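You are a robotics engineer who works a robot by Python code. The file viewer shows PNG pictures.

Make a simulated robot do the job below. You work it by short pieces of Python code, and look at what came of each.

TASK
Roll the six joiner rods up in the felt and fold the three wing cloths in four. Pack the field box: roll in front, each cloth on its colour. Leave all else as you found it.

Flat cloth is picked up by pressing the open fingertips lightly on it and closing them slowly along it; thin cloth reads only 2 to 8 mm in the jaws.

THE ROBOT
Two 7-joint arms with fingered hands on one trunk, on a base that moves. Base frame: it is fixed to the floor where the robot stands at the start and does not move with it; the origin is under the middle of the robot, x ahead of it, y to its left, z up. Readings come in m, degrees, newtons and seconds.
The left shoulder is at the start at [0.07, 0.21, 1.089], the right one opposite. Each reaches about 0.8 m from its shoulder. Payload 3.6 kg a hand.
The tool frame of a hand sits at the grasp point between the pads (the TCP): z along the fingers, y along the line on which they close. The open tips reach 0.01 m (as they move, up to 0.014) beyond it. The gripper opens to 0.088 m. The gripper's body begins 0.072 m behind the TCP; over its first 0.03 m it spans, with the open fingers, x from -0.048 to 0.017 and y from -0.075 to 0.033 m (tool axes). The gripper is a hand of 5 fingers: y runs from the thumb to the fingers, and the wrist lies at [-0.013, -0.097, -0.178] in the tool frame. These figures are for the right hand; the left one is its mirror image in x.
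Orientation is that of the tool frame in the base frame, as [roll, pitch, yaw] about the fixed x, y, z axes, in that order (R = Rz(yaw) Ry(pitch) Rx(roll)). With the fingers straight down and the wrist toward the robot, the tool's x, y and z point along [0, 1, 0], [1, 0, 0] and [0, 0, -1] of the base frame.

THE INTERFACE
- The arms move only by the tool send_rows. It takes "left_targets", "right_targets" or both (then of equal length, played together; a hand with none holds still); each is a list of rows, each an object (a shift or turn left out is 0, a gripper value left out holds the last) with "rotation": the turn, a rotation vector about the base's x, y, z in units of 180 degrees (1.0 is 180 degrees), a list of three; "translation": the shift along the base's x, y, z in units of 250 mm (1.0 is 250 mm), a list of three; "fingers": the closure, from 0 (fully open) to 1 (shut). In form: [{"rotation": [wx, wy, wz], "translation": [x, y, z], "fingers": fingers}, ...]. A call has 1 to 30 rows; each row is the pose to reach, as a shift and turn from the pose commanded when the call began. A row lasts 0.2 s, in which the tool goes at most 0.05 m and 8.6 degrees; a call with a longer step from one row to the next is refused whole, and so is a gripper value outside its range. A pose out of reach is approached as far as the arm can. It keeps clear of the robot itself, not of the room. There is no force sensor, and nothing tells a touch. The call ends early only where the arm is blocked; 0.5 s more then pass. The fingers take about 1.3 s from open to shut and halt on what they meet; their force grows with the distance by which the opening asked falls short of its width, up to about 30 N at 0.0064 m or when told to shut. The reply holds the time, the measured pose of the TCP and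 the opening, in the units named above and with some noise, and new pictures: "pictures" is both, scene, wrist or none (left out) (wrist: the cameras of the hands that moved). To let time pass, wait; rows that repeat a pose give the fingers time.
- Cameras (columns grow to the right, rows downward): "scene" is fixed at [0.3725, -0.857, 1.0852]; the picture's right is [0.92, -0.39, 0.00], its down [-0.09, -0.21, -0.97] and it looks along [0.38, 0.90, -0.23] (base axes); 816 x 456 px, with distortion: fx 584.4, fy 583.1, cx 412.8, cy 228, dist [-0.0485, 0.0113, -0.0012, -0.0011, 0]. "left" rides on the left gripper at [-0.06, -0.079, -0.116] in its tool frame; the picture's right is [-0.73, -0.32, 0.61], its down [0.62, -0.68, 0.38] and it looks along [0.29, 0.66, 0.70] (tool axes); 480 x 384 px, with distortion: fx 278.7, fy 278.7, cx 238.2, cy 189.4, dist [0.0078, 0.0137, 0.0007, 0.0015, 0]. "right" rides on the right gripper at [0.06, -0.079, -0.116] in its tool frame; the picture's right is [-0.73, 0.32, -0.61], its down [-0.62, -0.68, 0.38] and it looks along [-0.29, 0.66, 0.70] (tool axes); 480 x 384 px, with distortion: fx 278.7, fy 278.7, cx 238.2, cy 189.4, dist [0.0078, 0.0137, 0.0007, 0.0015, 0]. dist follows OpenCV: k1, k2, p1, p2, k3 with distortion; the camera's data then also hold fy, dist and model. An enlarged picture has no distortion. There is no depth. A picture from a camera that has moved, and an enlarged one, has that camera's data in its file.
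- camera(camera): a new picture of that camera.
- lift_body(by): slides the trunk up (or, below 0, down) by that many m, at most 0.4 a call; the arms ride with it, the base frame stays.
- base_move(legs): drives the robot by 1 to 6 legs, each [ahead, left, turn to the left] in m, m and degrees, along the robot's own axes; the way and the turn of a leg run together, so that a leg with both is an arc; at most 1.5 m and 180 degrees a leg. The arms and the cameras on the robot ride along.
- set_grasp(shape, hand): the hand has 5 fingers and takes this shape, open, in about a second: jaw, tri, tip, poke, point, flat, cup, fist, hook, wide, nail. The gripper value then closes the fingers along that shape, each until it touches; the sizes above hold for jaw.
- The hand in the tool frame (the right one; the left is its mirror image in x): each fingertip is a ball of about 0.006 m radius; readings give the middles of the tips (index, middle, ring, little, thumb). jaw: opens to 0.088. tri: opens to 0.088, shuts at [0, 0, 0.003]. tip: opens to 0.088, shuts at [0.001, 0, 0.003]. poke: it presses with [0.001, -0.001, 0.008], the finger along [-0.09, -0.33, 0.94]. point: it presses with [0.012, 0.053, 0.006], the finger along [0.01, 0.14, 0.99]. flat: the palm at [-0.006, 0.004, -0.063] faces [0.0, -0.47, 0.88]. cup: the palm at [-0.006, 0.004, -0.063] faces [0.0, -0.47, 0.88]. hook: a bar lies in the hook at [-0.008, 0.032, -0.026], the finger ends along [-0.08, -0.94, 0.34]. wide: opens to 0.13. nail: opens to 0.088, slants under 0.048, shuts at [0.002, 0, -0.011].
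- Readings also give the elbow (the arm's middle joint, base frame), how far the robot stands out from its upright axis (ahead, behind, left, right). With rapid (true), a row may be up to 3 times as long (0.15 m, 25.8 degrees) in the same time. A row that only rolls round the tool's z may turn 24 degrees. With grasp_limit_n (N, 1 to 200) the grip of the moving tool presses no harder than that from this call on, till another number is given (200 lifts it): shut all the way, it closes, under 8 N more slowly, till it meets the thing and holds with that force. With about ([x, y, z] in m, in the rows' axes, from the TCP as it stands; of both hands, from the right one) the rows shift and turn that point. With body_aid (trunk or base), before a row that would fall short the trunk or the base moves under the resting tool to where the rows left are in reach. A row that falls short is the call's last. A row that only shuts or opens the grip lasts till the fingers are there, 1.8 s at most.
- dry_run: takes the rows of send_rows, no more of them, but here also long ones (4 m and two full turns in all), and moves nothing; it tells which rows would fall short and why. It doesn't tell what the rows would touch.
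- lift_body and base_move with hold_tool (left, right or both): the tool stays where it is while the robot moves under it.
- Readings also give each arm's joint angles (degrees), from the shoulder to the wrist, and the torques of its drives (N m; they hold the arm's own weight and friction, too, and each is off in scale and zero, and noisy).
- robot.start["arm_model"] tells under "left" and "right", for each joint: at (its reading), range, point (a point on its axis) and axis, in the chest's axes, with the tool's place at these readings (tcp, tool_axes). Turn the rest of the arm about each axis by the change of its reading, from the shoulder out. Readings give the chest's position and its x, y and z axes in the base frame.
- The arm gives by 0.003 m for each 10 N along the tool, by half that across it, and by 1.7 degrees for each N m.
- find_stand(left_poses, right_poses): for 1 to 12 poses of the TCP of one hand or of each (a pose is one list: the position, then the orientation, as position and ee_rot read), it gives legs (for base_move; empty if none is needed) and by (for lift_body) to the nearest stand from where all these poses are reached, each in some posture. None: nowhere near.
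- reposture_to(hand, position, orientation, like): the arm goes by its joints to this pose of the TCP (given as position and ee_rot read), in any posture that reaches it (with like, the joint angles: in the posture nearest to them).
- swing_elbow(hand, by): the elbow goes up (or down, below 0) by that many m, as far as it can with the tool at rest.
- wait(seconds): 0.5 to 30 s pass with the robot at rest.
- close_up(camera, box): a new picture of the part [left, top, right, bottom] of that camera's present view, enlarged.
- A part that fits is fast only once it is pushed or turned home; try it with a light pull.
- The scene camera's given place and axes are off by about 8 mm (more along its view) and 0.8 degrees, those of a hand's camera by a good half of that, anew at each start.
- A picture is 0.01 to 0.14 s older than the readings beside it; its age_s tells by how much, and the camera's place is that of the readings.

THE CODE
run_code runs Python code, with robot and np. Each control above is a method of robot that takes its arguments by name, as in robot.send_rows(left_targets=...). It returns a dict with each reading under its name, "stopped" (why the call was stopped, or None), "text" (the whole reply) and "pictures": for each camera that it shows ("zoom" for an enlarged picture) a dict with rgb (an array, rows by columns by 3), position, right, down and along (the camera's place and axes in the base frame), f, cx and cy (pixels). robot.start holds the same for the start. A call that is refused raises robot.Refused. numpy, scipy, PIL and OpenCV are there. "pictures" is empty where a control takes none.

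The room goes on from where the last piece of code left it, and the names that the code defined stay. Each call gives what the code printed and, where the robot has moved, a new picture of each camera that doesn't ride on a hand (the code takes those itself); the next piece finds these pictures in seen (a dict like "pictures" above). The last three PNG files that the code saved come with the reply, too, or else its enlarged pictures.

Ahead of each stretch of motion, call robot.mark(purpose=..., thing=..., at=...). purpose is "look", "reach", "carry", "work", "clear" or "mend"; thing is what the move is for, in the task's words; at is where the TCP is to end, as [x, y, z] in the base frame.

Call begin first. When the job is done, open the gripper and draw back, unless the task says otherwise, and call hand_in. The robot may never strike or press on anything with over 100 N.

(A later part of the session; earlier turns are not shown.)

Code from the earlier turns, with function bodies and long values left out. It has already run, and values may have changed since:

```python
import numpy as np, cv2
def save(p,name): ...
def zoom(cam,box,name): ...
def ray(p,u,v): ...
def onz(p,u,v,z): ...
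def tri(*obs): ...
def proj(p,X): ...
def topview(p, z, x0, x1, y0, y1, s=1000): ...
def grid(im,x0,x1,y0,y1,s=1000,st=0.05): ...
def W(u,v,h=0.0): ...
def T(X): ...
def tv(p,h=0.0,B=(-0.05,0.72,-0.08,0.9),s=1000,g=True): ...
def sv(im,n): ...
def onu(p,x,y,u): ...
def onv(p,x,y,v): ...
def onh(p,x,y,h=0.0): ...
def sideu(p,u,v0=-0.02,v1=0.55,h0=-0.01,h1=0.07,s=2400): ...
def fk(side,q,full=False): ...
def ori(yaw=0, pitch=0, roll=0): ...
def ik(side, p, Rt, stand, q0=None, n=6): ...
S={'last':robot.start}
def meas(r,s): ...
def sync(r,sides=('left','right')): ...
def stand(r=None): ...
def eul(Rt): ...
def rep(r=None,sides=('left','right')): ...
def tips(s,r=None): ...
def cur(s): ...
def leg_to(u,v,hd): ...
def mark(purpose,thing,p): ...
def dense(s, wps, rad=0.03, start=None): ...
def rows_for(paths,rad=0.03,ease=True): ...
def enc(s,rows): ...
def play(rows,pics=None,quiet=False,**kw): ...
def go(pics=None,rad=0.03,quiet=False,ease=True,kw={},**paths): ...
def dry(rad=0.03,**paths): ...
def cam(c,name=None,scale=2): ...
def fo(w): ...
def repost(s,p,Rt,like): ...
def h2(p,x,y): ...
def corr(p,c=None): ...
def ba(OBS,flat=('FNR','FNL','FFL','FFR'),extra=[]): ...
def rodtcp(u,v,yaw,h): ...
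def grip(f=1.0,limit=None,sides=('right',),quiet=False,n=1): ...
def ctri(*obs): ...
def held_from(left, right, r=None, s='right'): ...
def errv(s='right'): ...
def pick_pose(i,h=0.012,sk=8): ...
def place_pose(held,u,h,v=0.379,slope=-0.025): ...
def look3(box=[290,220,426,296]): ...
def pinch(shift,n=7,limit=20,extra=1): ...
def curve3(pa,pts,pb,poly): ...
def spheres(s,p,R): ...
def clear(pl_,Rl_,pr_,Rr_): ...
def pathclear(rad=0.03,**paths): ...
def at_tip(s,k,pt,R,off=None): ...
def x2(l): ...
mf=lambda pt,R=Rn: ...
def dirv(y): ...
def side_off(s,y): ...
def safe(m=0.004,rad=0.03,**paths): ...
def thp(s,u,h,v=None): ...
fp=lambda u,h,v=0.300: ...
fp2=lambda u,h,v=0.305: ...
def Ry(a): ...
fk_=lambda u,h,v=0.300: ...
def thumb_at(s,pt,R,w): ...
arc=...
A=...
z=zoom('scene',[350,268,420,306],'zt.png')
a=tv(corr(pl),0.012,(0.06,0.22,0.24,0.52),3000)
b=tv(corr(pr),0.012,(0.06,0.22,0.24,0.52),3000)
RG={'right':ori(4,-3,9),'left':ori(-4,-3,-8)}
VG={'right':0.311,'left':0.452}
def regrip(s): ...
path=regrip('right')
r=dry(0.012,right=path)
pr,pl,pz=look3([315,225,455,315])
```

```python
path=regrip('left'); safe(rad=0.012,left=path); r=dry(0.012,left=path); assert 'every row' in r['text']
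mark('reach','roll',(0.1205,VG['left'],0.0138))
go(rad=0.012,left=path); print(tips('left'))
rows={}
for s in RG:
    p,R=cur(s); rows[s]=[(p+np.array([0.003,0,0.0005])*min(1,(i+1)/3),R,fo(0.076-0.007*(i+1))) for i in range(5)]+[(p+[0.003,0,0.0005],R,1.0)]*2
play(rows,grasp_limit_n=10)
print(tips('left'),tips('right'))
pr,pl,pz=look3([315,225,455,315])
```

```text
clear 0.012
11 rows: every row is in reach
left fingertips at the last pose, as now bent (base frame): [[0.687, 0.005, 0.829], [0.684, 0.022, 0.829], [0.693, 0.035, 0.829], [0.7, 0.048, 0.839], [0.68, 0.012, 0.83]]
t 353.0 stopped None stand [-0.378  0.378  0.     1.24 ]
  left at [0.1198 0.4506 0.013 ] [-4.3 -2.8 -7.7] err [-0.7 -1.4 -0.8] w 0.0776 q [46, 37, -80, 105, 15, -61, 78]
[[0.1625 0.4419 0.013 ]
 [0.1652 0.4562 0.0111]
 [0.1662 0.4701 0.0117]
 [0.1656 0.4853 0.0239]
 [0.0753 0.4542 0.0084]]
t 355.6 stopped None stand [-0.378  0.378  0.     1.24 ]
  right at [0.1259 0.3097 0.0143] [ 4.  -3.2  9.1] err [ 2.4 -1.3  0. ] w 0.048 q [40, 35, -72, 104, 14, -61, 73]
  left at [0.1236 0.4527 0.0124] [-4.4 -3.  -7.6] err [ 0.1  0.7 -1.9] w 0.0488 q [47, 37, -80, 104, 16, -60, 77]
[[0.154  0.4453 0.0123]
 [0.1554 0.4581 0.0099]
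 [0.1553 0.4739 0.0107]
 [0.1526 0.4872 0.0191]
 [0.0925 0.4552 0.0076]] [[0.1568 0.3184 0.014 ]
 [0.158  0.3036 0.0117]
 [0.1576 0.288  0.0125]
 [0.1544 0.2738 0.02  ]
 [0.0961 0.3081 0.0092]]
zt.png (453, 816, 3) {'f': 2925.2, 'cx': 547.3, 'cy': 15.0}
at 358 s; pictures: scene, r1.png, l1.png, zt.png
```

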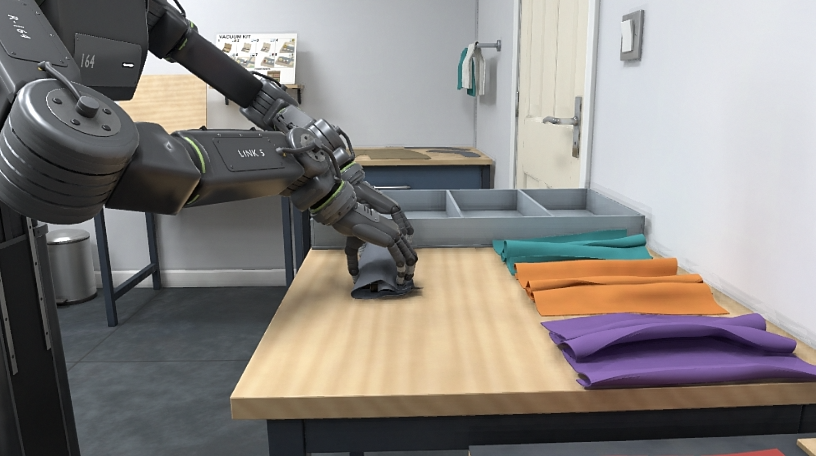

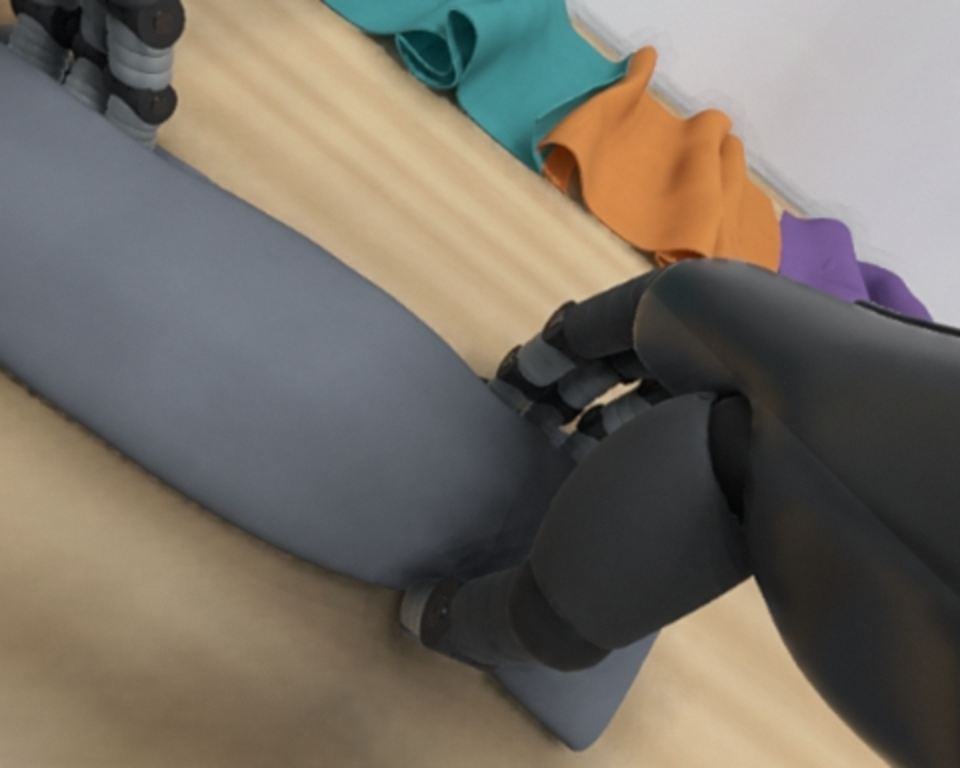

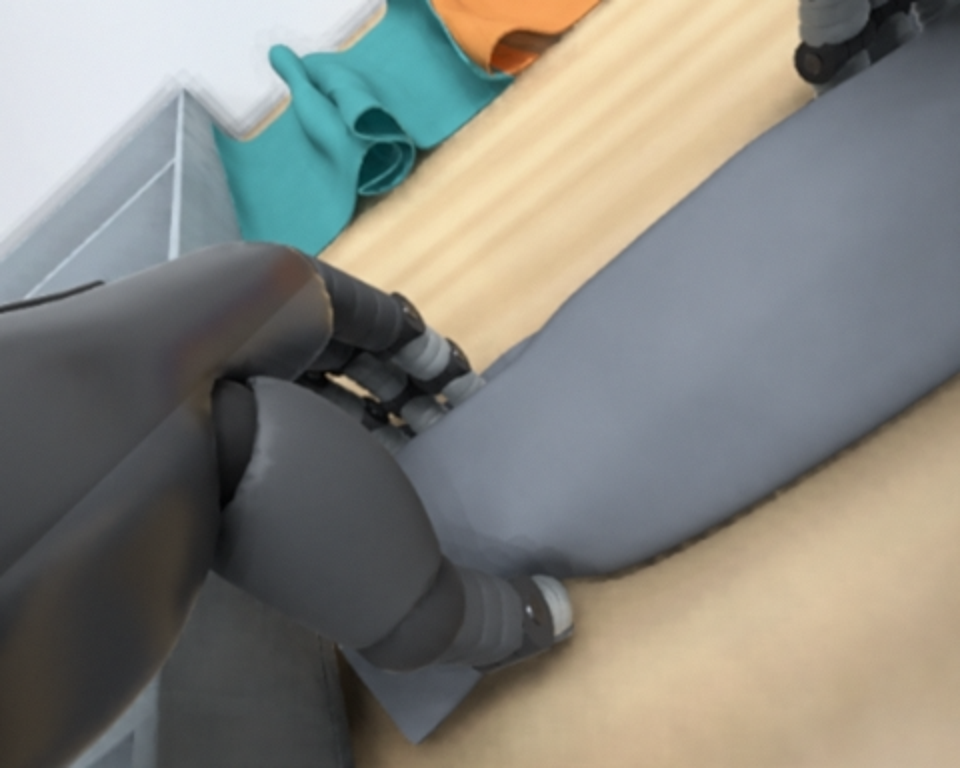

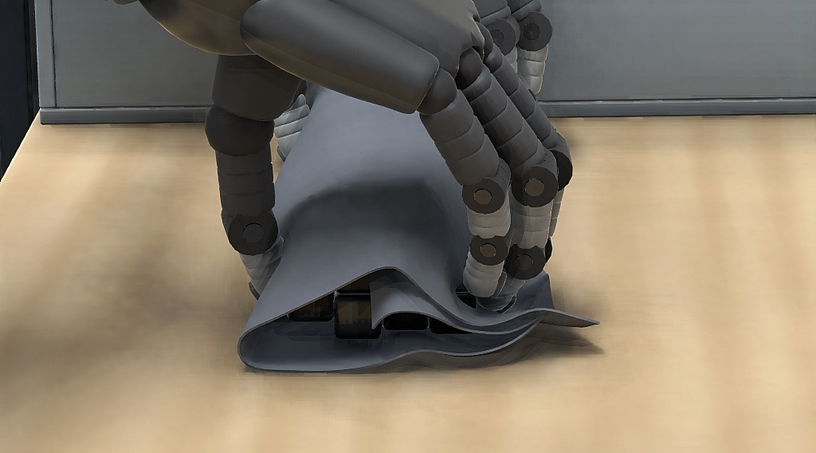

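```python
z0=zoom('scene',[345,265,430,310],'z0.png')
mark('work','roll',(0.125,0.311,0.045))
A={s:[(cur(s)[0]+[0,0,0.032],None,None,0.007)] for s in RG}
go(**A)
print(tips('left'),tips('right'))
pz=zoom('scene',[335,245,440,310],'zt.png'); pz['cam']='scene'; pl=cam('left','l1.png')
```

```text
z0.png (453, 816, 3) {'f': 5606.4, 'cx': 650.9, 'cy': -346.7}
t 365.2 stopped None stand [-0.378  0.378  0.     1.24 ]
  right at [0.1242 0.3097 0.0449] [ 3.9 -3.   9.1] err [ 0.7 -1.3 -1.4] w 0.0366 q [42, 36, -71, 109, 18, -66, 72]
  left at [0.1234 0.4523 0.0447] [-4.4 -2.8 -7.8] err [-0.1  0.3 -1.6] w 0.0143 q [50, 39, -80, 109, 19, -64, 77]
[[0.1323 0.4464 0.0437]
 [0.136  0.46   0.0421]
 [0.1459 0.4729 0.0427]
 [0.1362 0.4884 0.0507]
 [0.1189 0.4515 0.0456]] [[0.1501 0.3171 0.0429]
 [0.1496 0.3033 0.0424]
 [0.1514 0.2884 0.0425]
 [0.1459 0.2745 0.0501]
 [0.0999 0.3098 0.042 ]]
zt.png (453, 816, 3) {'f': 4048.0, 'cx': 583.4, 'cy': -118.0}
at 367 s; pictures: scene, z0.png, zt.png, l1.png
```

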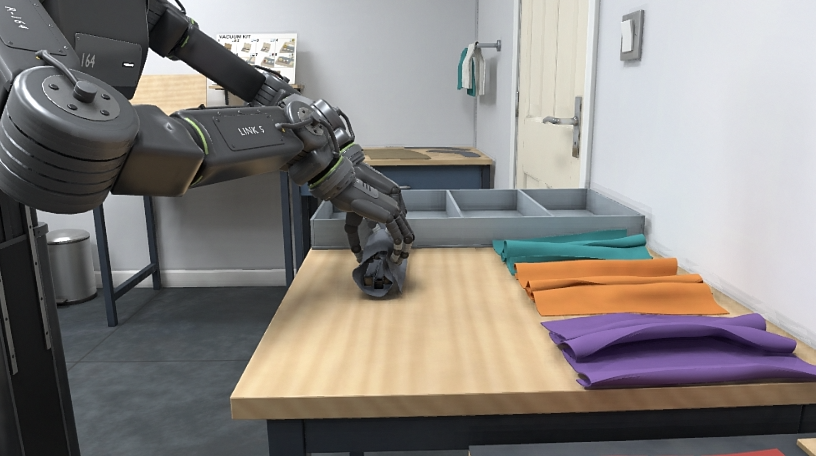

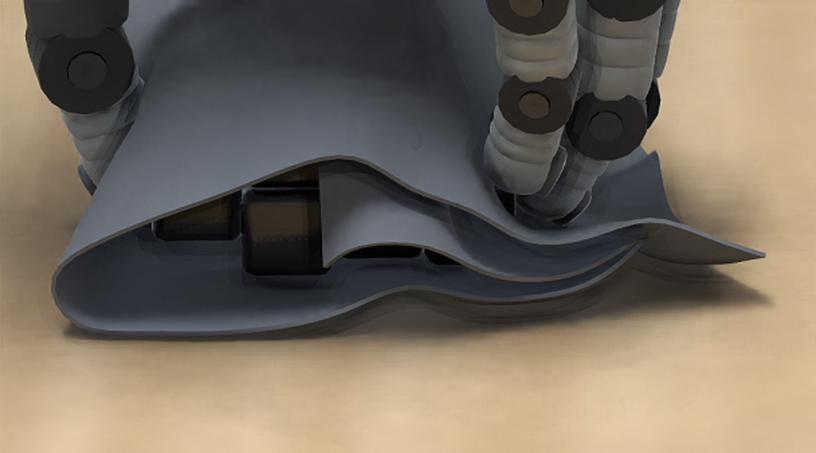

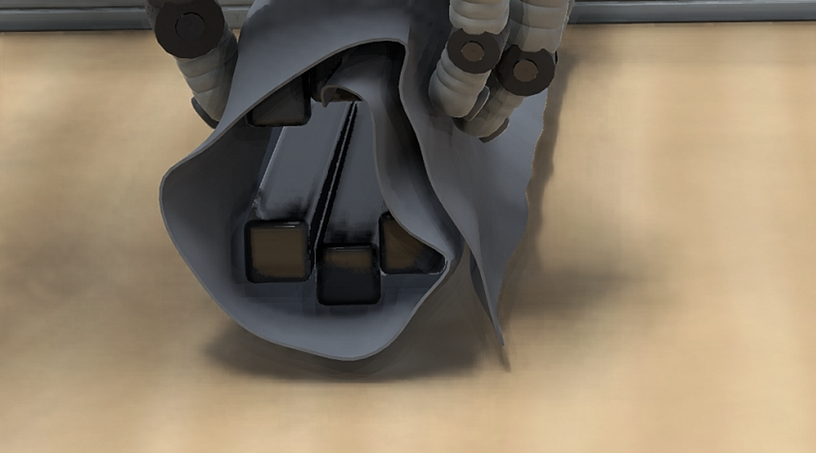

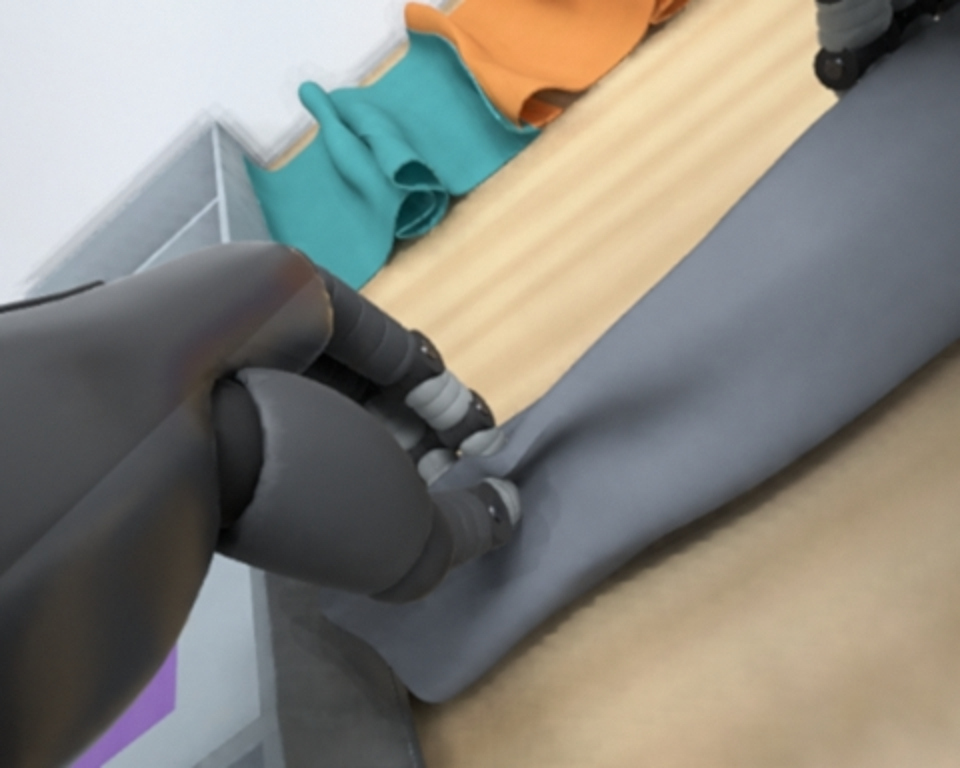

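```python
pr=cam('right','r1.png'); z=zoom('left',[130,170,330,370],'zl.png'); pz=zoom('scene',[335,215,440,310],'zt.png'); pz['cam']='scene'
r=robot.camera(camera='left'); print({k:r[k] for k in r if 'width' in k}, r['text'][:300])
```

```text
zl.png (384, 480, 3) {'f': 538.3, 'cx': 255.9, 'cy': 37.4}
zt.png (453, 816, 3) {'f': 2773.4, 'cx': 528.1, 'cy': 61.6}
{} taken
at 373 s; pictures: r1.png, zl.png, zt.png
```

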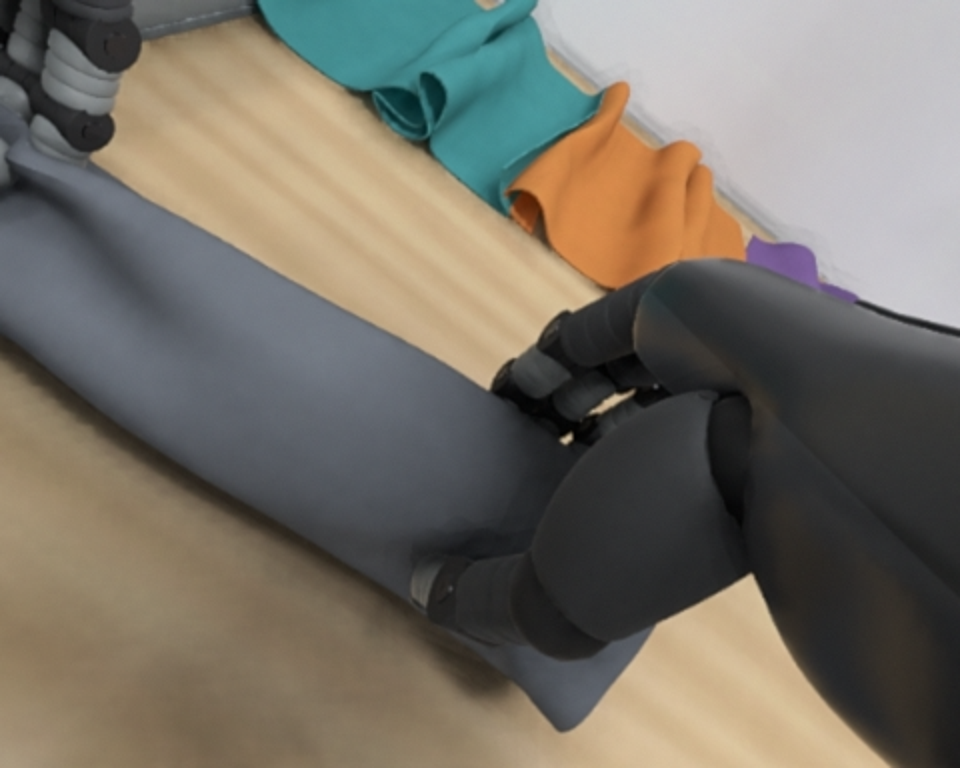

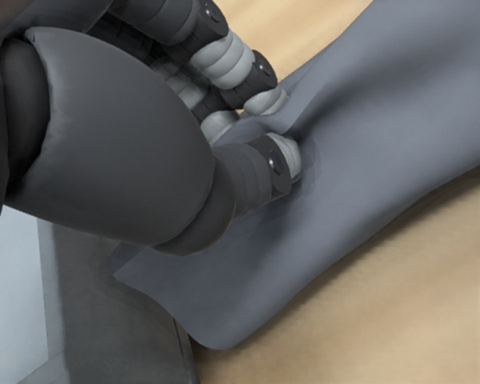

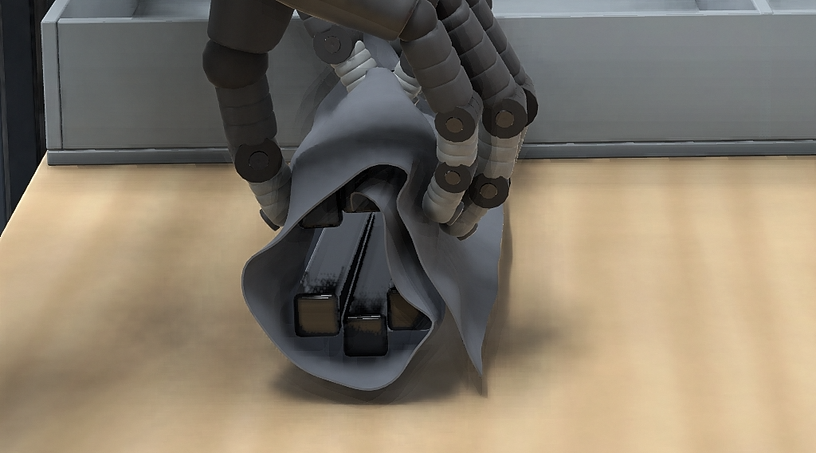

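```python
for x,y in [(485,392),(490,330),(499,270),(505,215),(512,190)]:
    print((x,y),[onh(corr(pz),x,y,h).round(3).tolist() for h in (0.002,0.01)])
for nm,(x,y) in dict(near=(243,280),bottom=(370,390),far=(443,310),top=(395,166)).items(): print(nm,onv(corr(pz),x,y,0.258).round(3))
for nm,(x,y) in dict(a=(317,315),b=(366,335),c=(408,312),d=(320,212),e=(362,200)).items(): print(nm,onv(corr(pz),x,y,0.288).round(3))
for x,y in [(440,702),(560,618),(680,530),(800,455),(950,342)]:
    print('near side',[onh(corr(pl),x/2-.25,y/2-.25,h).round(3).tolist() for h in (0.004,0.012)])
```

```text
(485, 392) [[0.158, 0.259, 0.002], [0.158, 0.237, 0.01]]
(490, 330) [[0.16, 0.313, 0.002], [0.159, 0.289, 0.01]]
(499, 270) [[0.163, 0.373, 0.002], [0.163, 0.348, 0.01]]
(505, 215) [[0.166, 0.436, 0.002], [0.165, 0.409, 0.01]]
(512, 190) [[0.169, 0.468, 0.002], [0.168, 0.44, 0.01]]
near [0.091 0.258 0.036]
bottom [0.126 0.258 0.003]
far [0.146 0.258 0.026]
top [0.134 0.258 0.068]
a [0.11  0.288 0.016]
b [0.124 0.288 0.009]
c [0.136 0.288 0.016]
d [0.111 0.288 0.046]
e [0.123 0.288 0.05 ]
near side [[0.102, 0.507, 0.004], [0.099, 0.503, 0.012]]
near side [[0.102, 0.462, 0.004], [0.099, 0.46, 0.012]]
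near side [[0.104, 0.42, 0.004], [0.1, 0.419, 0.012]]
near side [[0.102, 0.382, 0.004], [0.099, 0.384, 0.012]]
near side [[0.105, 0.336, 0.004], [0.102, 0.34, 0.012]]
at 373 s; pictures: none, as the robot has not moved
```

```python
RG['left']=ori(-4,-1.5,-7)
path=[((0.130,0.452,0.047),None,fo(0.05),0.0015),((0.136,0.452,0.044),RG['left'],fo(0.088),0.0015),((0.138,0.452,0.02),None,None,0.012),((0.138,0.452,0.0105),None,None,0.008)]
safe(rad=0.003,left=path)
mark('mend','roll',(0.126,0.452,0.0105))
p,R=cur('left')
rows=[(p+np.array([0.002*(i+1),0,0]),R,fo(0.014+0.0125*(i+1))) for i in range(6)]
rows+=[(np.array([0.138,0.452,h]),RG['left'],0.0) for h in (0.038,0.026,0.016,0.0105)]
play({'left':rows}); print(tips('left'))
l0=cam('left','l0.png')
rows=[(np.array([0.138-0.012*min(1,(i+1)/5),0.452,0.0108]),RG['left'],fo(0.088-0.008*(i+1))) for i in range(7)]+[(np.array([0.126,0.452,0.0108]),RG['left'],1.0)]*2
play({'left':rows},grasp_limit_n=22); print(tips('left'))
pl=cam('left','l1.png'); pz=zoom('scene',[335,215,440,310],'zt.png'); pz['cam']='scene'
```

```text
clear 0.011
t 375.8 stopped None stand [-0.378  0.378  0.     1.24 ]
  left at [0.1386 0.453  0.0086] [-3.9 -1.6 -6.7] err [ 0.6  1.  -1.9] w 0.0816 q [48, 35, -80, 100, 18, -60, 75]
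[[0.1864 0.4444 0.007 ]
 [0.1897 0.4593 0.0051]
 [0.1909 0.4726 0.0077]
 [0.1883 0.4869 0.0215]
 [0.0883 0.4575 0.0064]]
t 379.6 stopped None stand [-0.378  0.378  0.     1.24 ]
  left at [0.1263 0.452  0.0096] [-3.7 -1.4 -6.7] err [ 0.3  0.  -1.2] w 0.021 q [47, 36, -80, 103, 17, -62, 76]
[[0.1431 0.4442 0.0084]
 [0.1367 0.4602 0.0076]
 [0.1441 0.4739 0.0068]
 [0.1419 0.4889 0.0166]
 [0.1104 0.4532 0.0076]]
zt.png (453, 816, 3) {'f': 2773.4, 'cx': 528.1, 'cy': 61.6}
at 381 s; pictures: scene, l0.png, l1.png, zt.png
```

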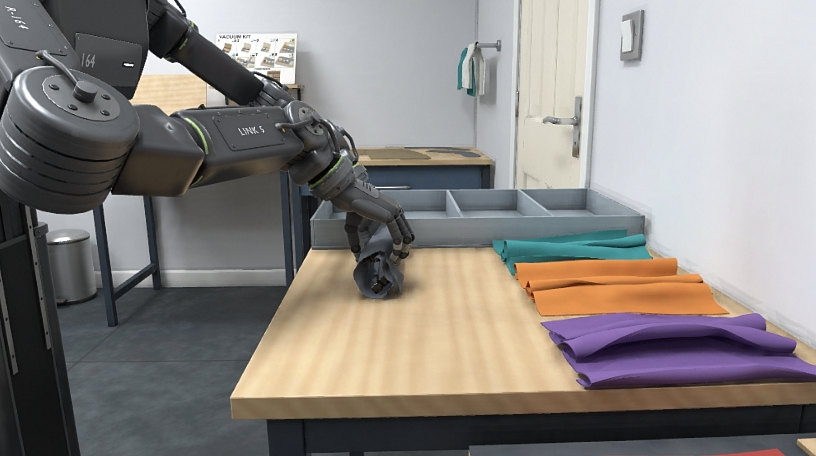

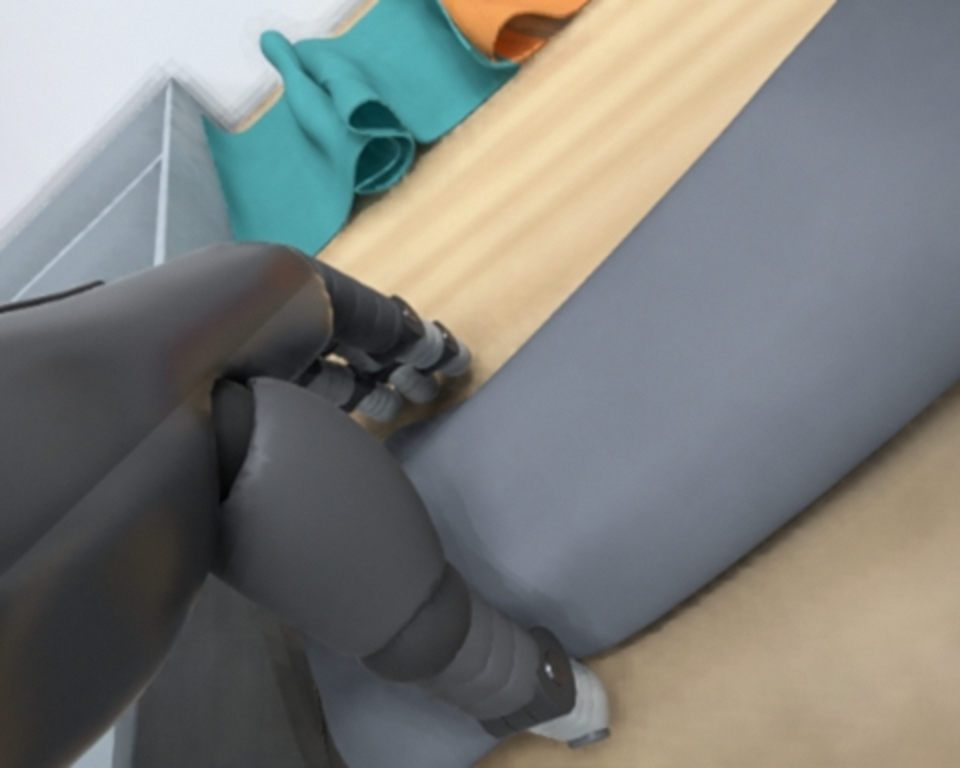

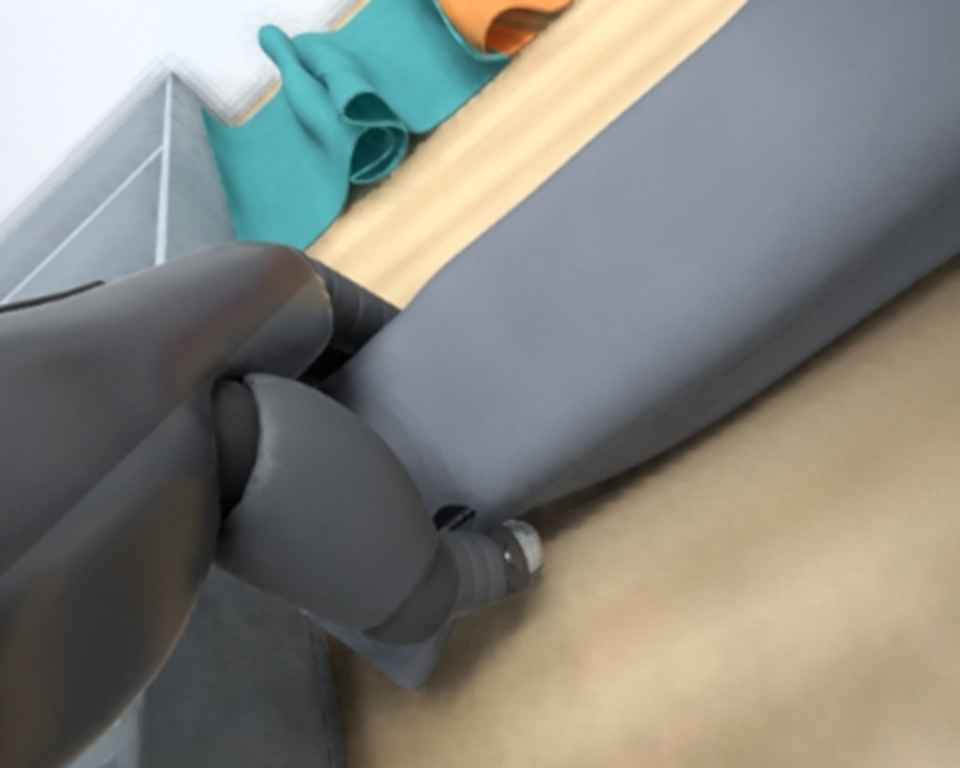

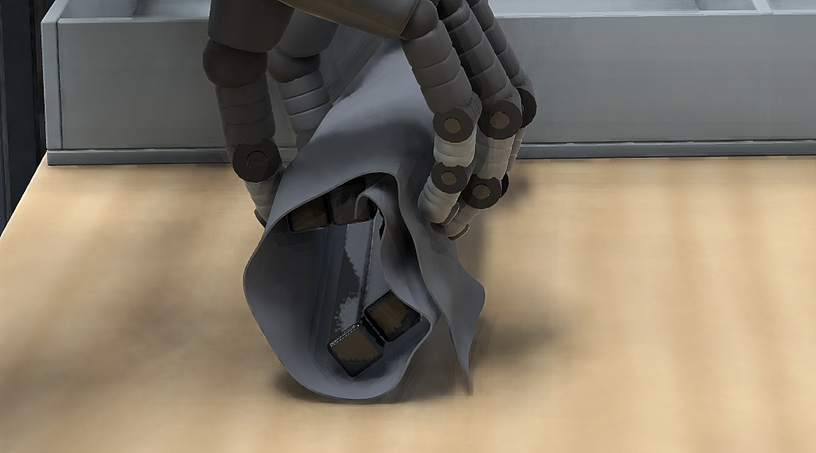

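```python
z=zoom('left',[190,225,290,305],'zl.png'); z2=zoom('scene',[355,245,415,303],'zt.png'); pr=cam('right','r1.png')
```

```text
zl.png (384, 480, 3) {'f': 1338.7, 'cx': 231.6, 'cy': -170.3}
zt.png (453, 816, 3) {'f': 4537.2, 'cx': 624.1, 'cy': -132.3}
at 387 s; pictures: zl.png, zt.png, r1.png
```

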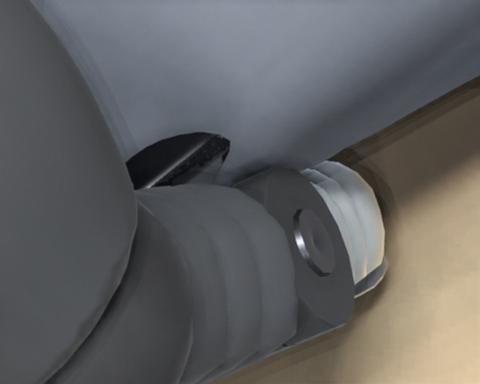

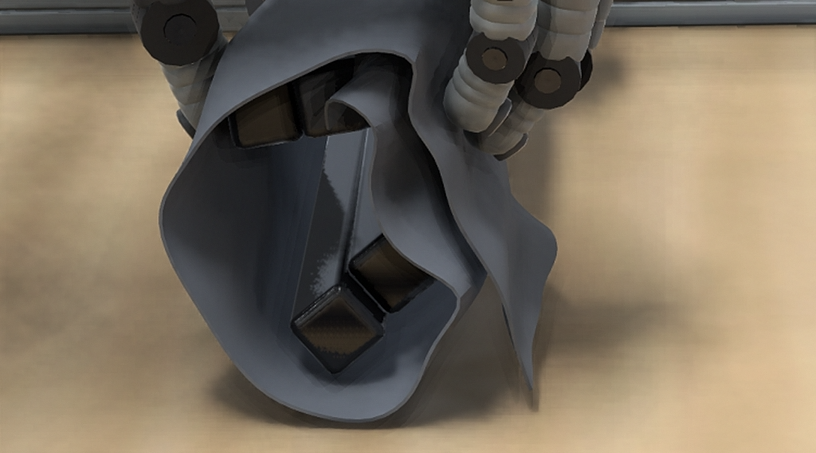

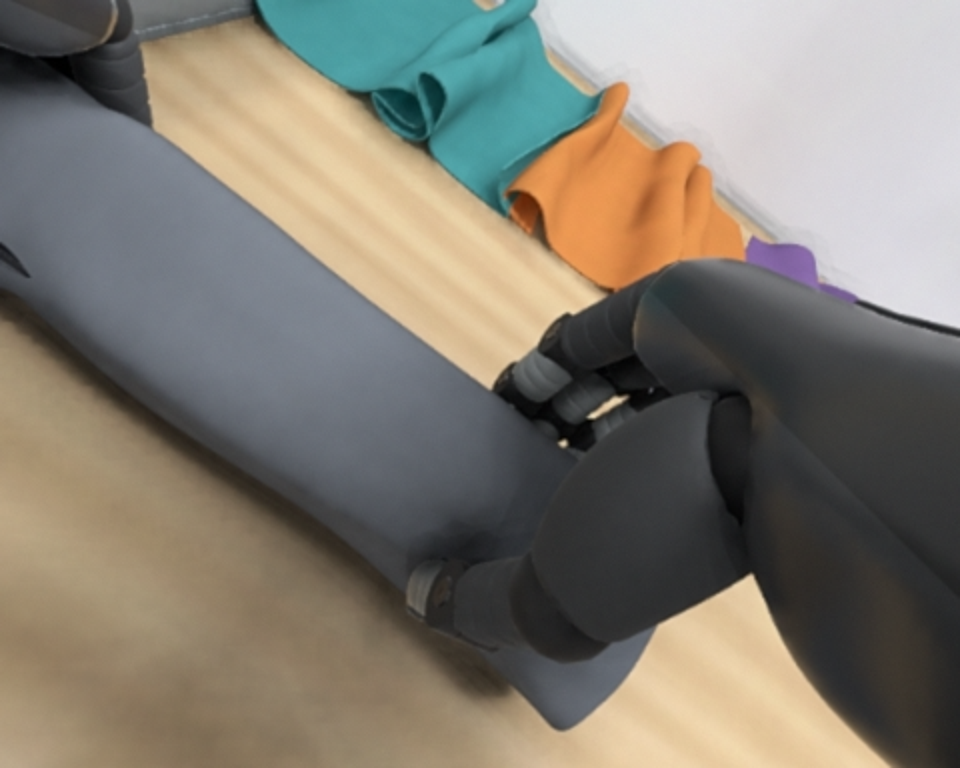

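```python
play({'left':[(*cur('left'),1.0)]},grasp_limit_n=8)
RG['right']=ori(4,-1.5,8)
p,R=cur('right')
rows=[(p+np.array([0.001*(i+1),0,-0.003*(i+1)]),R,fo(0.037+0.0128*(i+1))) for i in range(4)]
rows+=[(np.array([0.132,0.314,h]),RG['right'],0.0) for h in (0.024,0.015,0.0105)]
print(clear(*cur('left'),rows[-1][0],rows[-1][1]))
mark('mend','roll',(0.126,0.314,0.0105))
play({'right':rows}); print(tips('right'))
z0=zoom('scene',[335,240,440,310],'z0.png')
rows=[(np.array([0.132-0.006*min(1,(i+1)/5),0.314,0.0108]),RG['right'],fo(0.088-0.008*(i+1))) for i in range(7)]+[(np.array([0.126,0.314,0.0108]),RG['right'],1.0)]*2
play({'right':rows},grasp_limit_n=12); print(tips('right')); rep()
pl=cam('left','l1.png'); pz=zoom('scene',[335,240,440,310],'zt.png'); pz['cam']='scene'
```

```text
t 391.6 stopped None stand [-0.378  0.378  0.     1.24 ]
  left at [0.1263 0.4521 0.0096] [-3.7 -1.4 -6.7] err [ 0.3  0.1 -1.2] w 0.0188 q [47, 36, -80, 103, 17, -62, 76]
(np.float64(0.004), (np.int64(0), np.int64(0)))
t 393.7 stopped None stand [-0.378  0.378  0.     1.24 ]
  right at [0.1319 0.3117 0.0111] [ 4.  -1.4  7.8] err [-0.1 -2.3  0.6] w 0.0824 q [42, 33, -73, 101, 17, -62, 71]
[[0.1799 0.3205 0.0098]
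 [0.1831 0.3062 0.0088]
 [0.1844 0.2931 0.008 ]
 [0.1809 0.2773 0.024 ]
 [0.0825 0.3083 0.0089]]
z0.png (453, 816, 3) {'f': 3758.5, 'cx': 570.9, 'cy': -77.2}
t 397.3 stopped None stand [-0.378  0.378  0.     1.24 ]
  right at [0.1269 0.3128 0.0106] [ 4.  -1.4  7.8] err [ 0.9 -1.2 -0.2] w 0.0273 q [42, 34, -73, 102, 16, -63, 72]
[[0.141  0.3189 0.0091]
 [0.1377 0.3043 0.0055]
 [0.1406 0.2907 0.0079]
 [0.1441 0.2771 0.0165]
 [0.096  0.3106 0.0081]]
t 397.3 stopped None stand [-0.378  0.378  0.     1.24 ]
  left at [0.1263 0.4519 0.0096] [-3.8 -1.7 -6.7] err [ 0.3 -0.1 -1.2] w 0.018 q [47, 36, -80, 103, 17, -62, 76]
  right at [0.1269 0.3128 0.0106] [ 4.  -1.4  7.8] err [ 0.9 -1.2 -0.2] w 0.0273 q [42, 34, -73, 102, 16, -63, 72]
zt.png (453, 816, 3) {'f': 3758.5, 'cx': 570.9, 'cy': -77.2}
at 399 s; pictures: scene, z0.png, l1.png, zt.png
```

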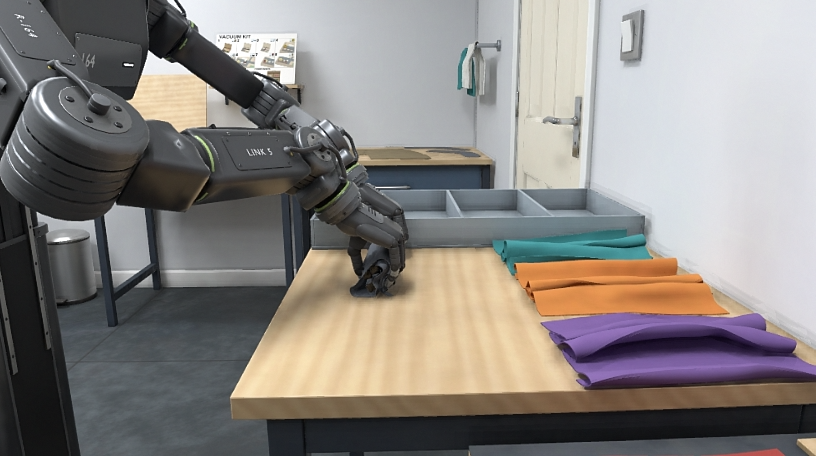

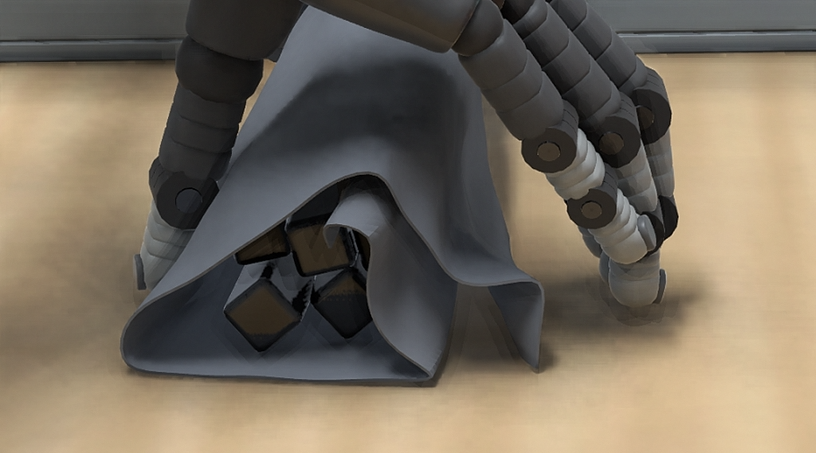

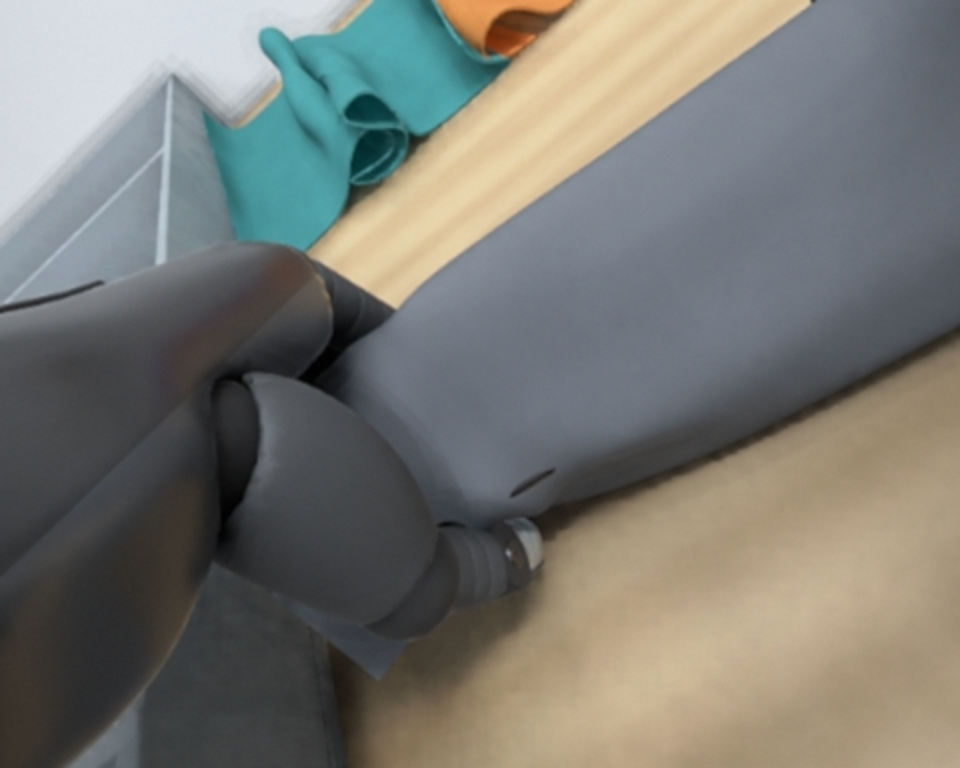

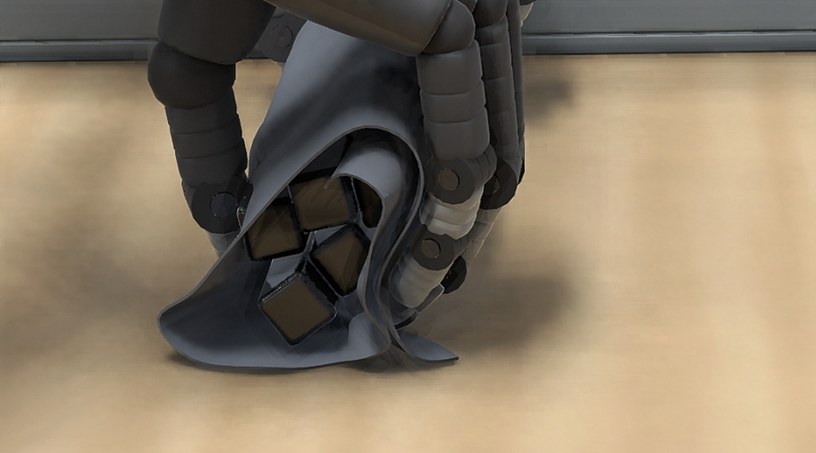

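```python
mark('carry','roll',(0.05,0.608,0.015))
A={s:[(cur(s)[0]+[0,0,0.03],None,None,0.007)] for s in RG}
r=go(**A)
pz=zoom('scene',[335,225,440,310],'z0.png'); pz['cam']='scene'
pl=cam('left','l1.png')
dv=0.294
for pt in (-1.5,12):
  B={s:[((0.126,cur(s)[0][1],0.09),None,None,0.02),((0.052,cur(s)[0][1]+dv,0.09),Ry(pt+1.5)@RG[s],None,0.03),((0.052,cur(s)[0][1]+dv,0.018),None,None,0.02)] for s in RG}
  dry(0.03,**B)
  for s in RG: print(ik(s,np.array(B[s][-1][0]),B[s][1][1],stand(),S['last'][s+'_joint angles']))
```

```text
t 400.9 stopped None stand [-0.378  0.378  0.     1.239]
  right at [0.1275 0.3129 0.0402] [ 4.  -1.4  7.9] err [ 1.5 -1.1 -0.6] w 0.0128 q [44, 35, -72, 106, 19, -67, 71]
  left at [0.1268 0.4523 0.0374] [-3.8 -1.5 -6.7] err [ 0.8  0.3 -3.4] w 0.0179 q [50, 38, -80, 107, 20, -65, 76]
z0.png (453, 816, 3) {'f': 3097.6, 'cx': 542.2, 'cy': 15.9}
17 rows: every row is in reach
left fingertips at the last pose, as now bent (base frame): [[0.741, 0.301, 0.835], [0.743, 0.316, 0.834], [0.75, 0.329, 0.836], [0.754, 0.341, 0.843], [0.716, 0.319, 0.835]]
right fingertips at the last pose, as now bent (base frame): [[0.69, 0.186, 0.837], [0.675, 0.175, 0.833], [0.673, 0.162, 0.835], [0.673, 0.146, 0.844], [0.656, 0.193, 0.836]]
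(array([ 55., -16., -98.,  68.,  19., -73.,  97.]), np.float64(0.0), np.float64(0.0))
(array([ 15.,  80., -52., 107.,  40., -24.,  49.]), np.float64(0.0), np.float64(0.0))
17 rows: every row is in reach
left fingertips at the last pose, as now bent (base frame): [[0.74, 0.301, 0.832], [0.742, 0.317, 0.832], [0.749, 0.329, 0.833], [0.755, 0.341, 0.84], [0.716, 0.319, 0.838]]
right fingertips at the last pose, as now bent (base frame): [[0.689, 0.187, 0.834], [0.674, 0.175, 0.833], [0.672, 0.163, 0.835], [0.673, 0.146, 0.841], [0.656, 0.193, 0.842]]
(array([  63.,  -17., -101.,   62.,   43.,  -66.,   92.]), np.float64(0.0), np.float64(0.0))
(array([ 30.,  76., -60., 102.,  65., -40.,  30.]), np.float64(0.0), np.float64(0.0))
at 404 s; pictures: scene, z0.png, l1.png
```

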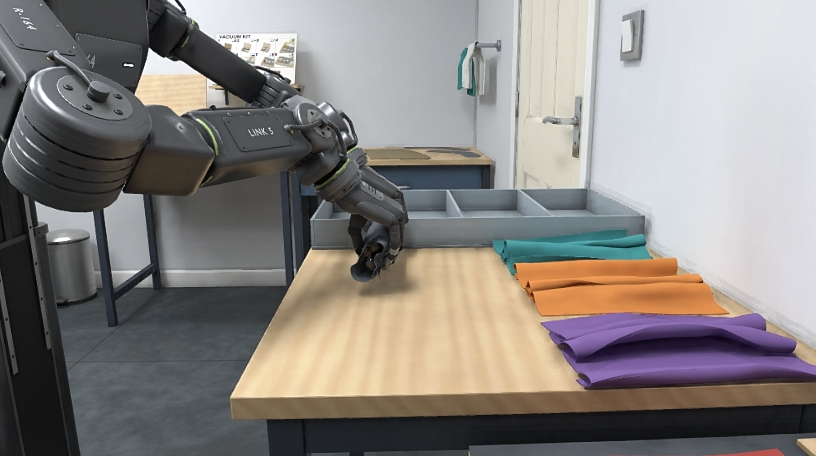

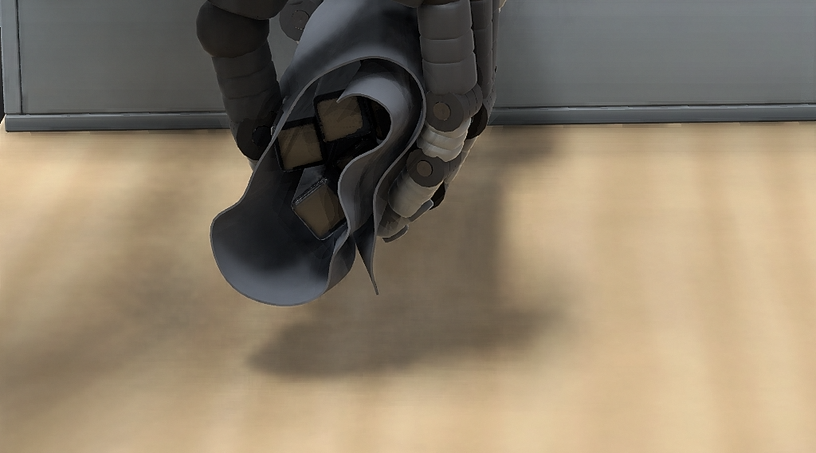

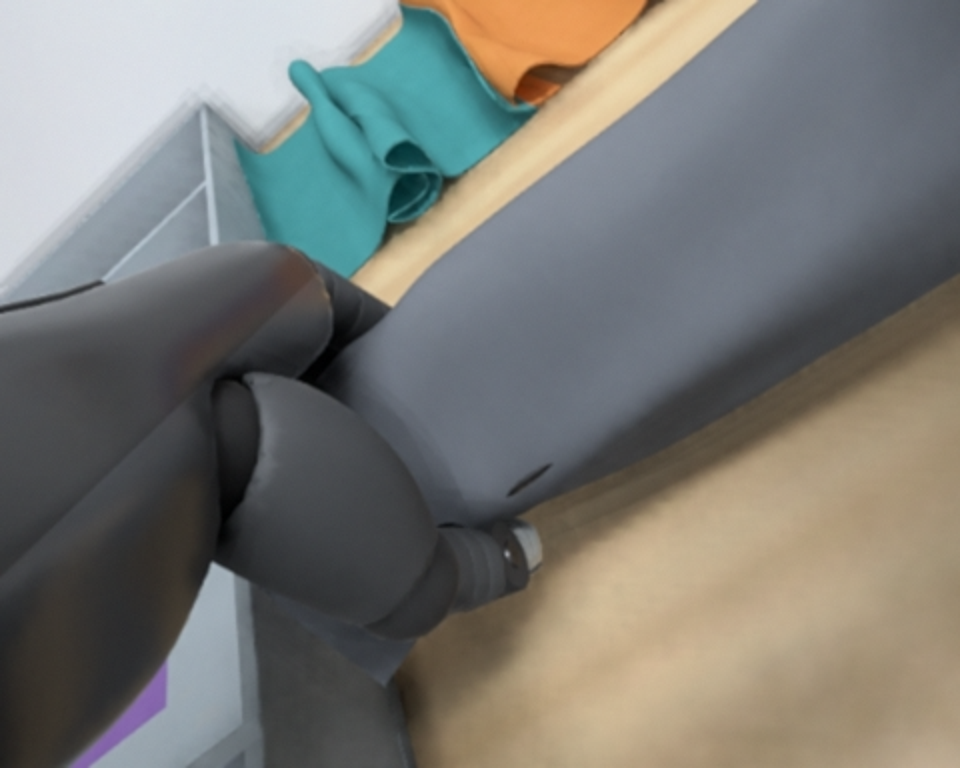

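```python
B={s:[((0.124,cur(s)[0][1]+0.004,0.092),None,None,0.016),((0.050,cur(s)[0][1]+dv,0.092),Ry(5)@RG[s],None,0.024)] for s in RG}
r=dry(0.02,**B); assert 'every row' in r['text']
go(rad=0.02,**B)
pr,pl,pz=look3([290,130,450,260])
a=tv(corr(pl),0.052,(-0.03,0.15,0.50,0.86),2400); b=tv(corr(pr),0.052,(-0.03,0.15,0.50,0.86),2400)
sv(np.vstack([a,b]),'t1.png')
```

```text
17 rows: every row is in reach
left fingertips at the last pose, as now bent (base frame): [[0.739, 0.302, 0.908], [0.741, 0.317, 0.908], [0.748, 0.33, 0.909], [0.753, 0.342, 0.916], [0.714, 0.32, 0.91]]
right fingertips at the last pose, as now bent (base frame): [[0.688, 0.187, 0.91], [0.672, 0.176, 0.907], [0.671, 0.163, 0.909], [0.671, 0.147, 0.917], [0.654, 0.194, 0.912]]
t 412.2 stopped None stand [-0.378  0.378  0.     1.24 ]
  right at [0.0513 0.6084 0.0912] [3.9 3.5 8.3] err [ 1.3  0.4 -0.8] w 0.0121 q [68, -14, -97, 78, 35, -79, 99]
  left at [0.0504 0.7477 0.0897] [-4.   3.3 -7.1] err [ 0.4  1.7 -2.3] w 0.018 q [50, 89, -78, 116, 59, -33, 41]
zt.png (453, 816, 3) {'f': 2026.6, 'cx': 556.7, 'cy': 341.1}
at 415 s; pictures: scene, l1.png, zt.png, t1.png
```

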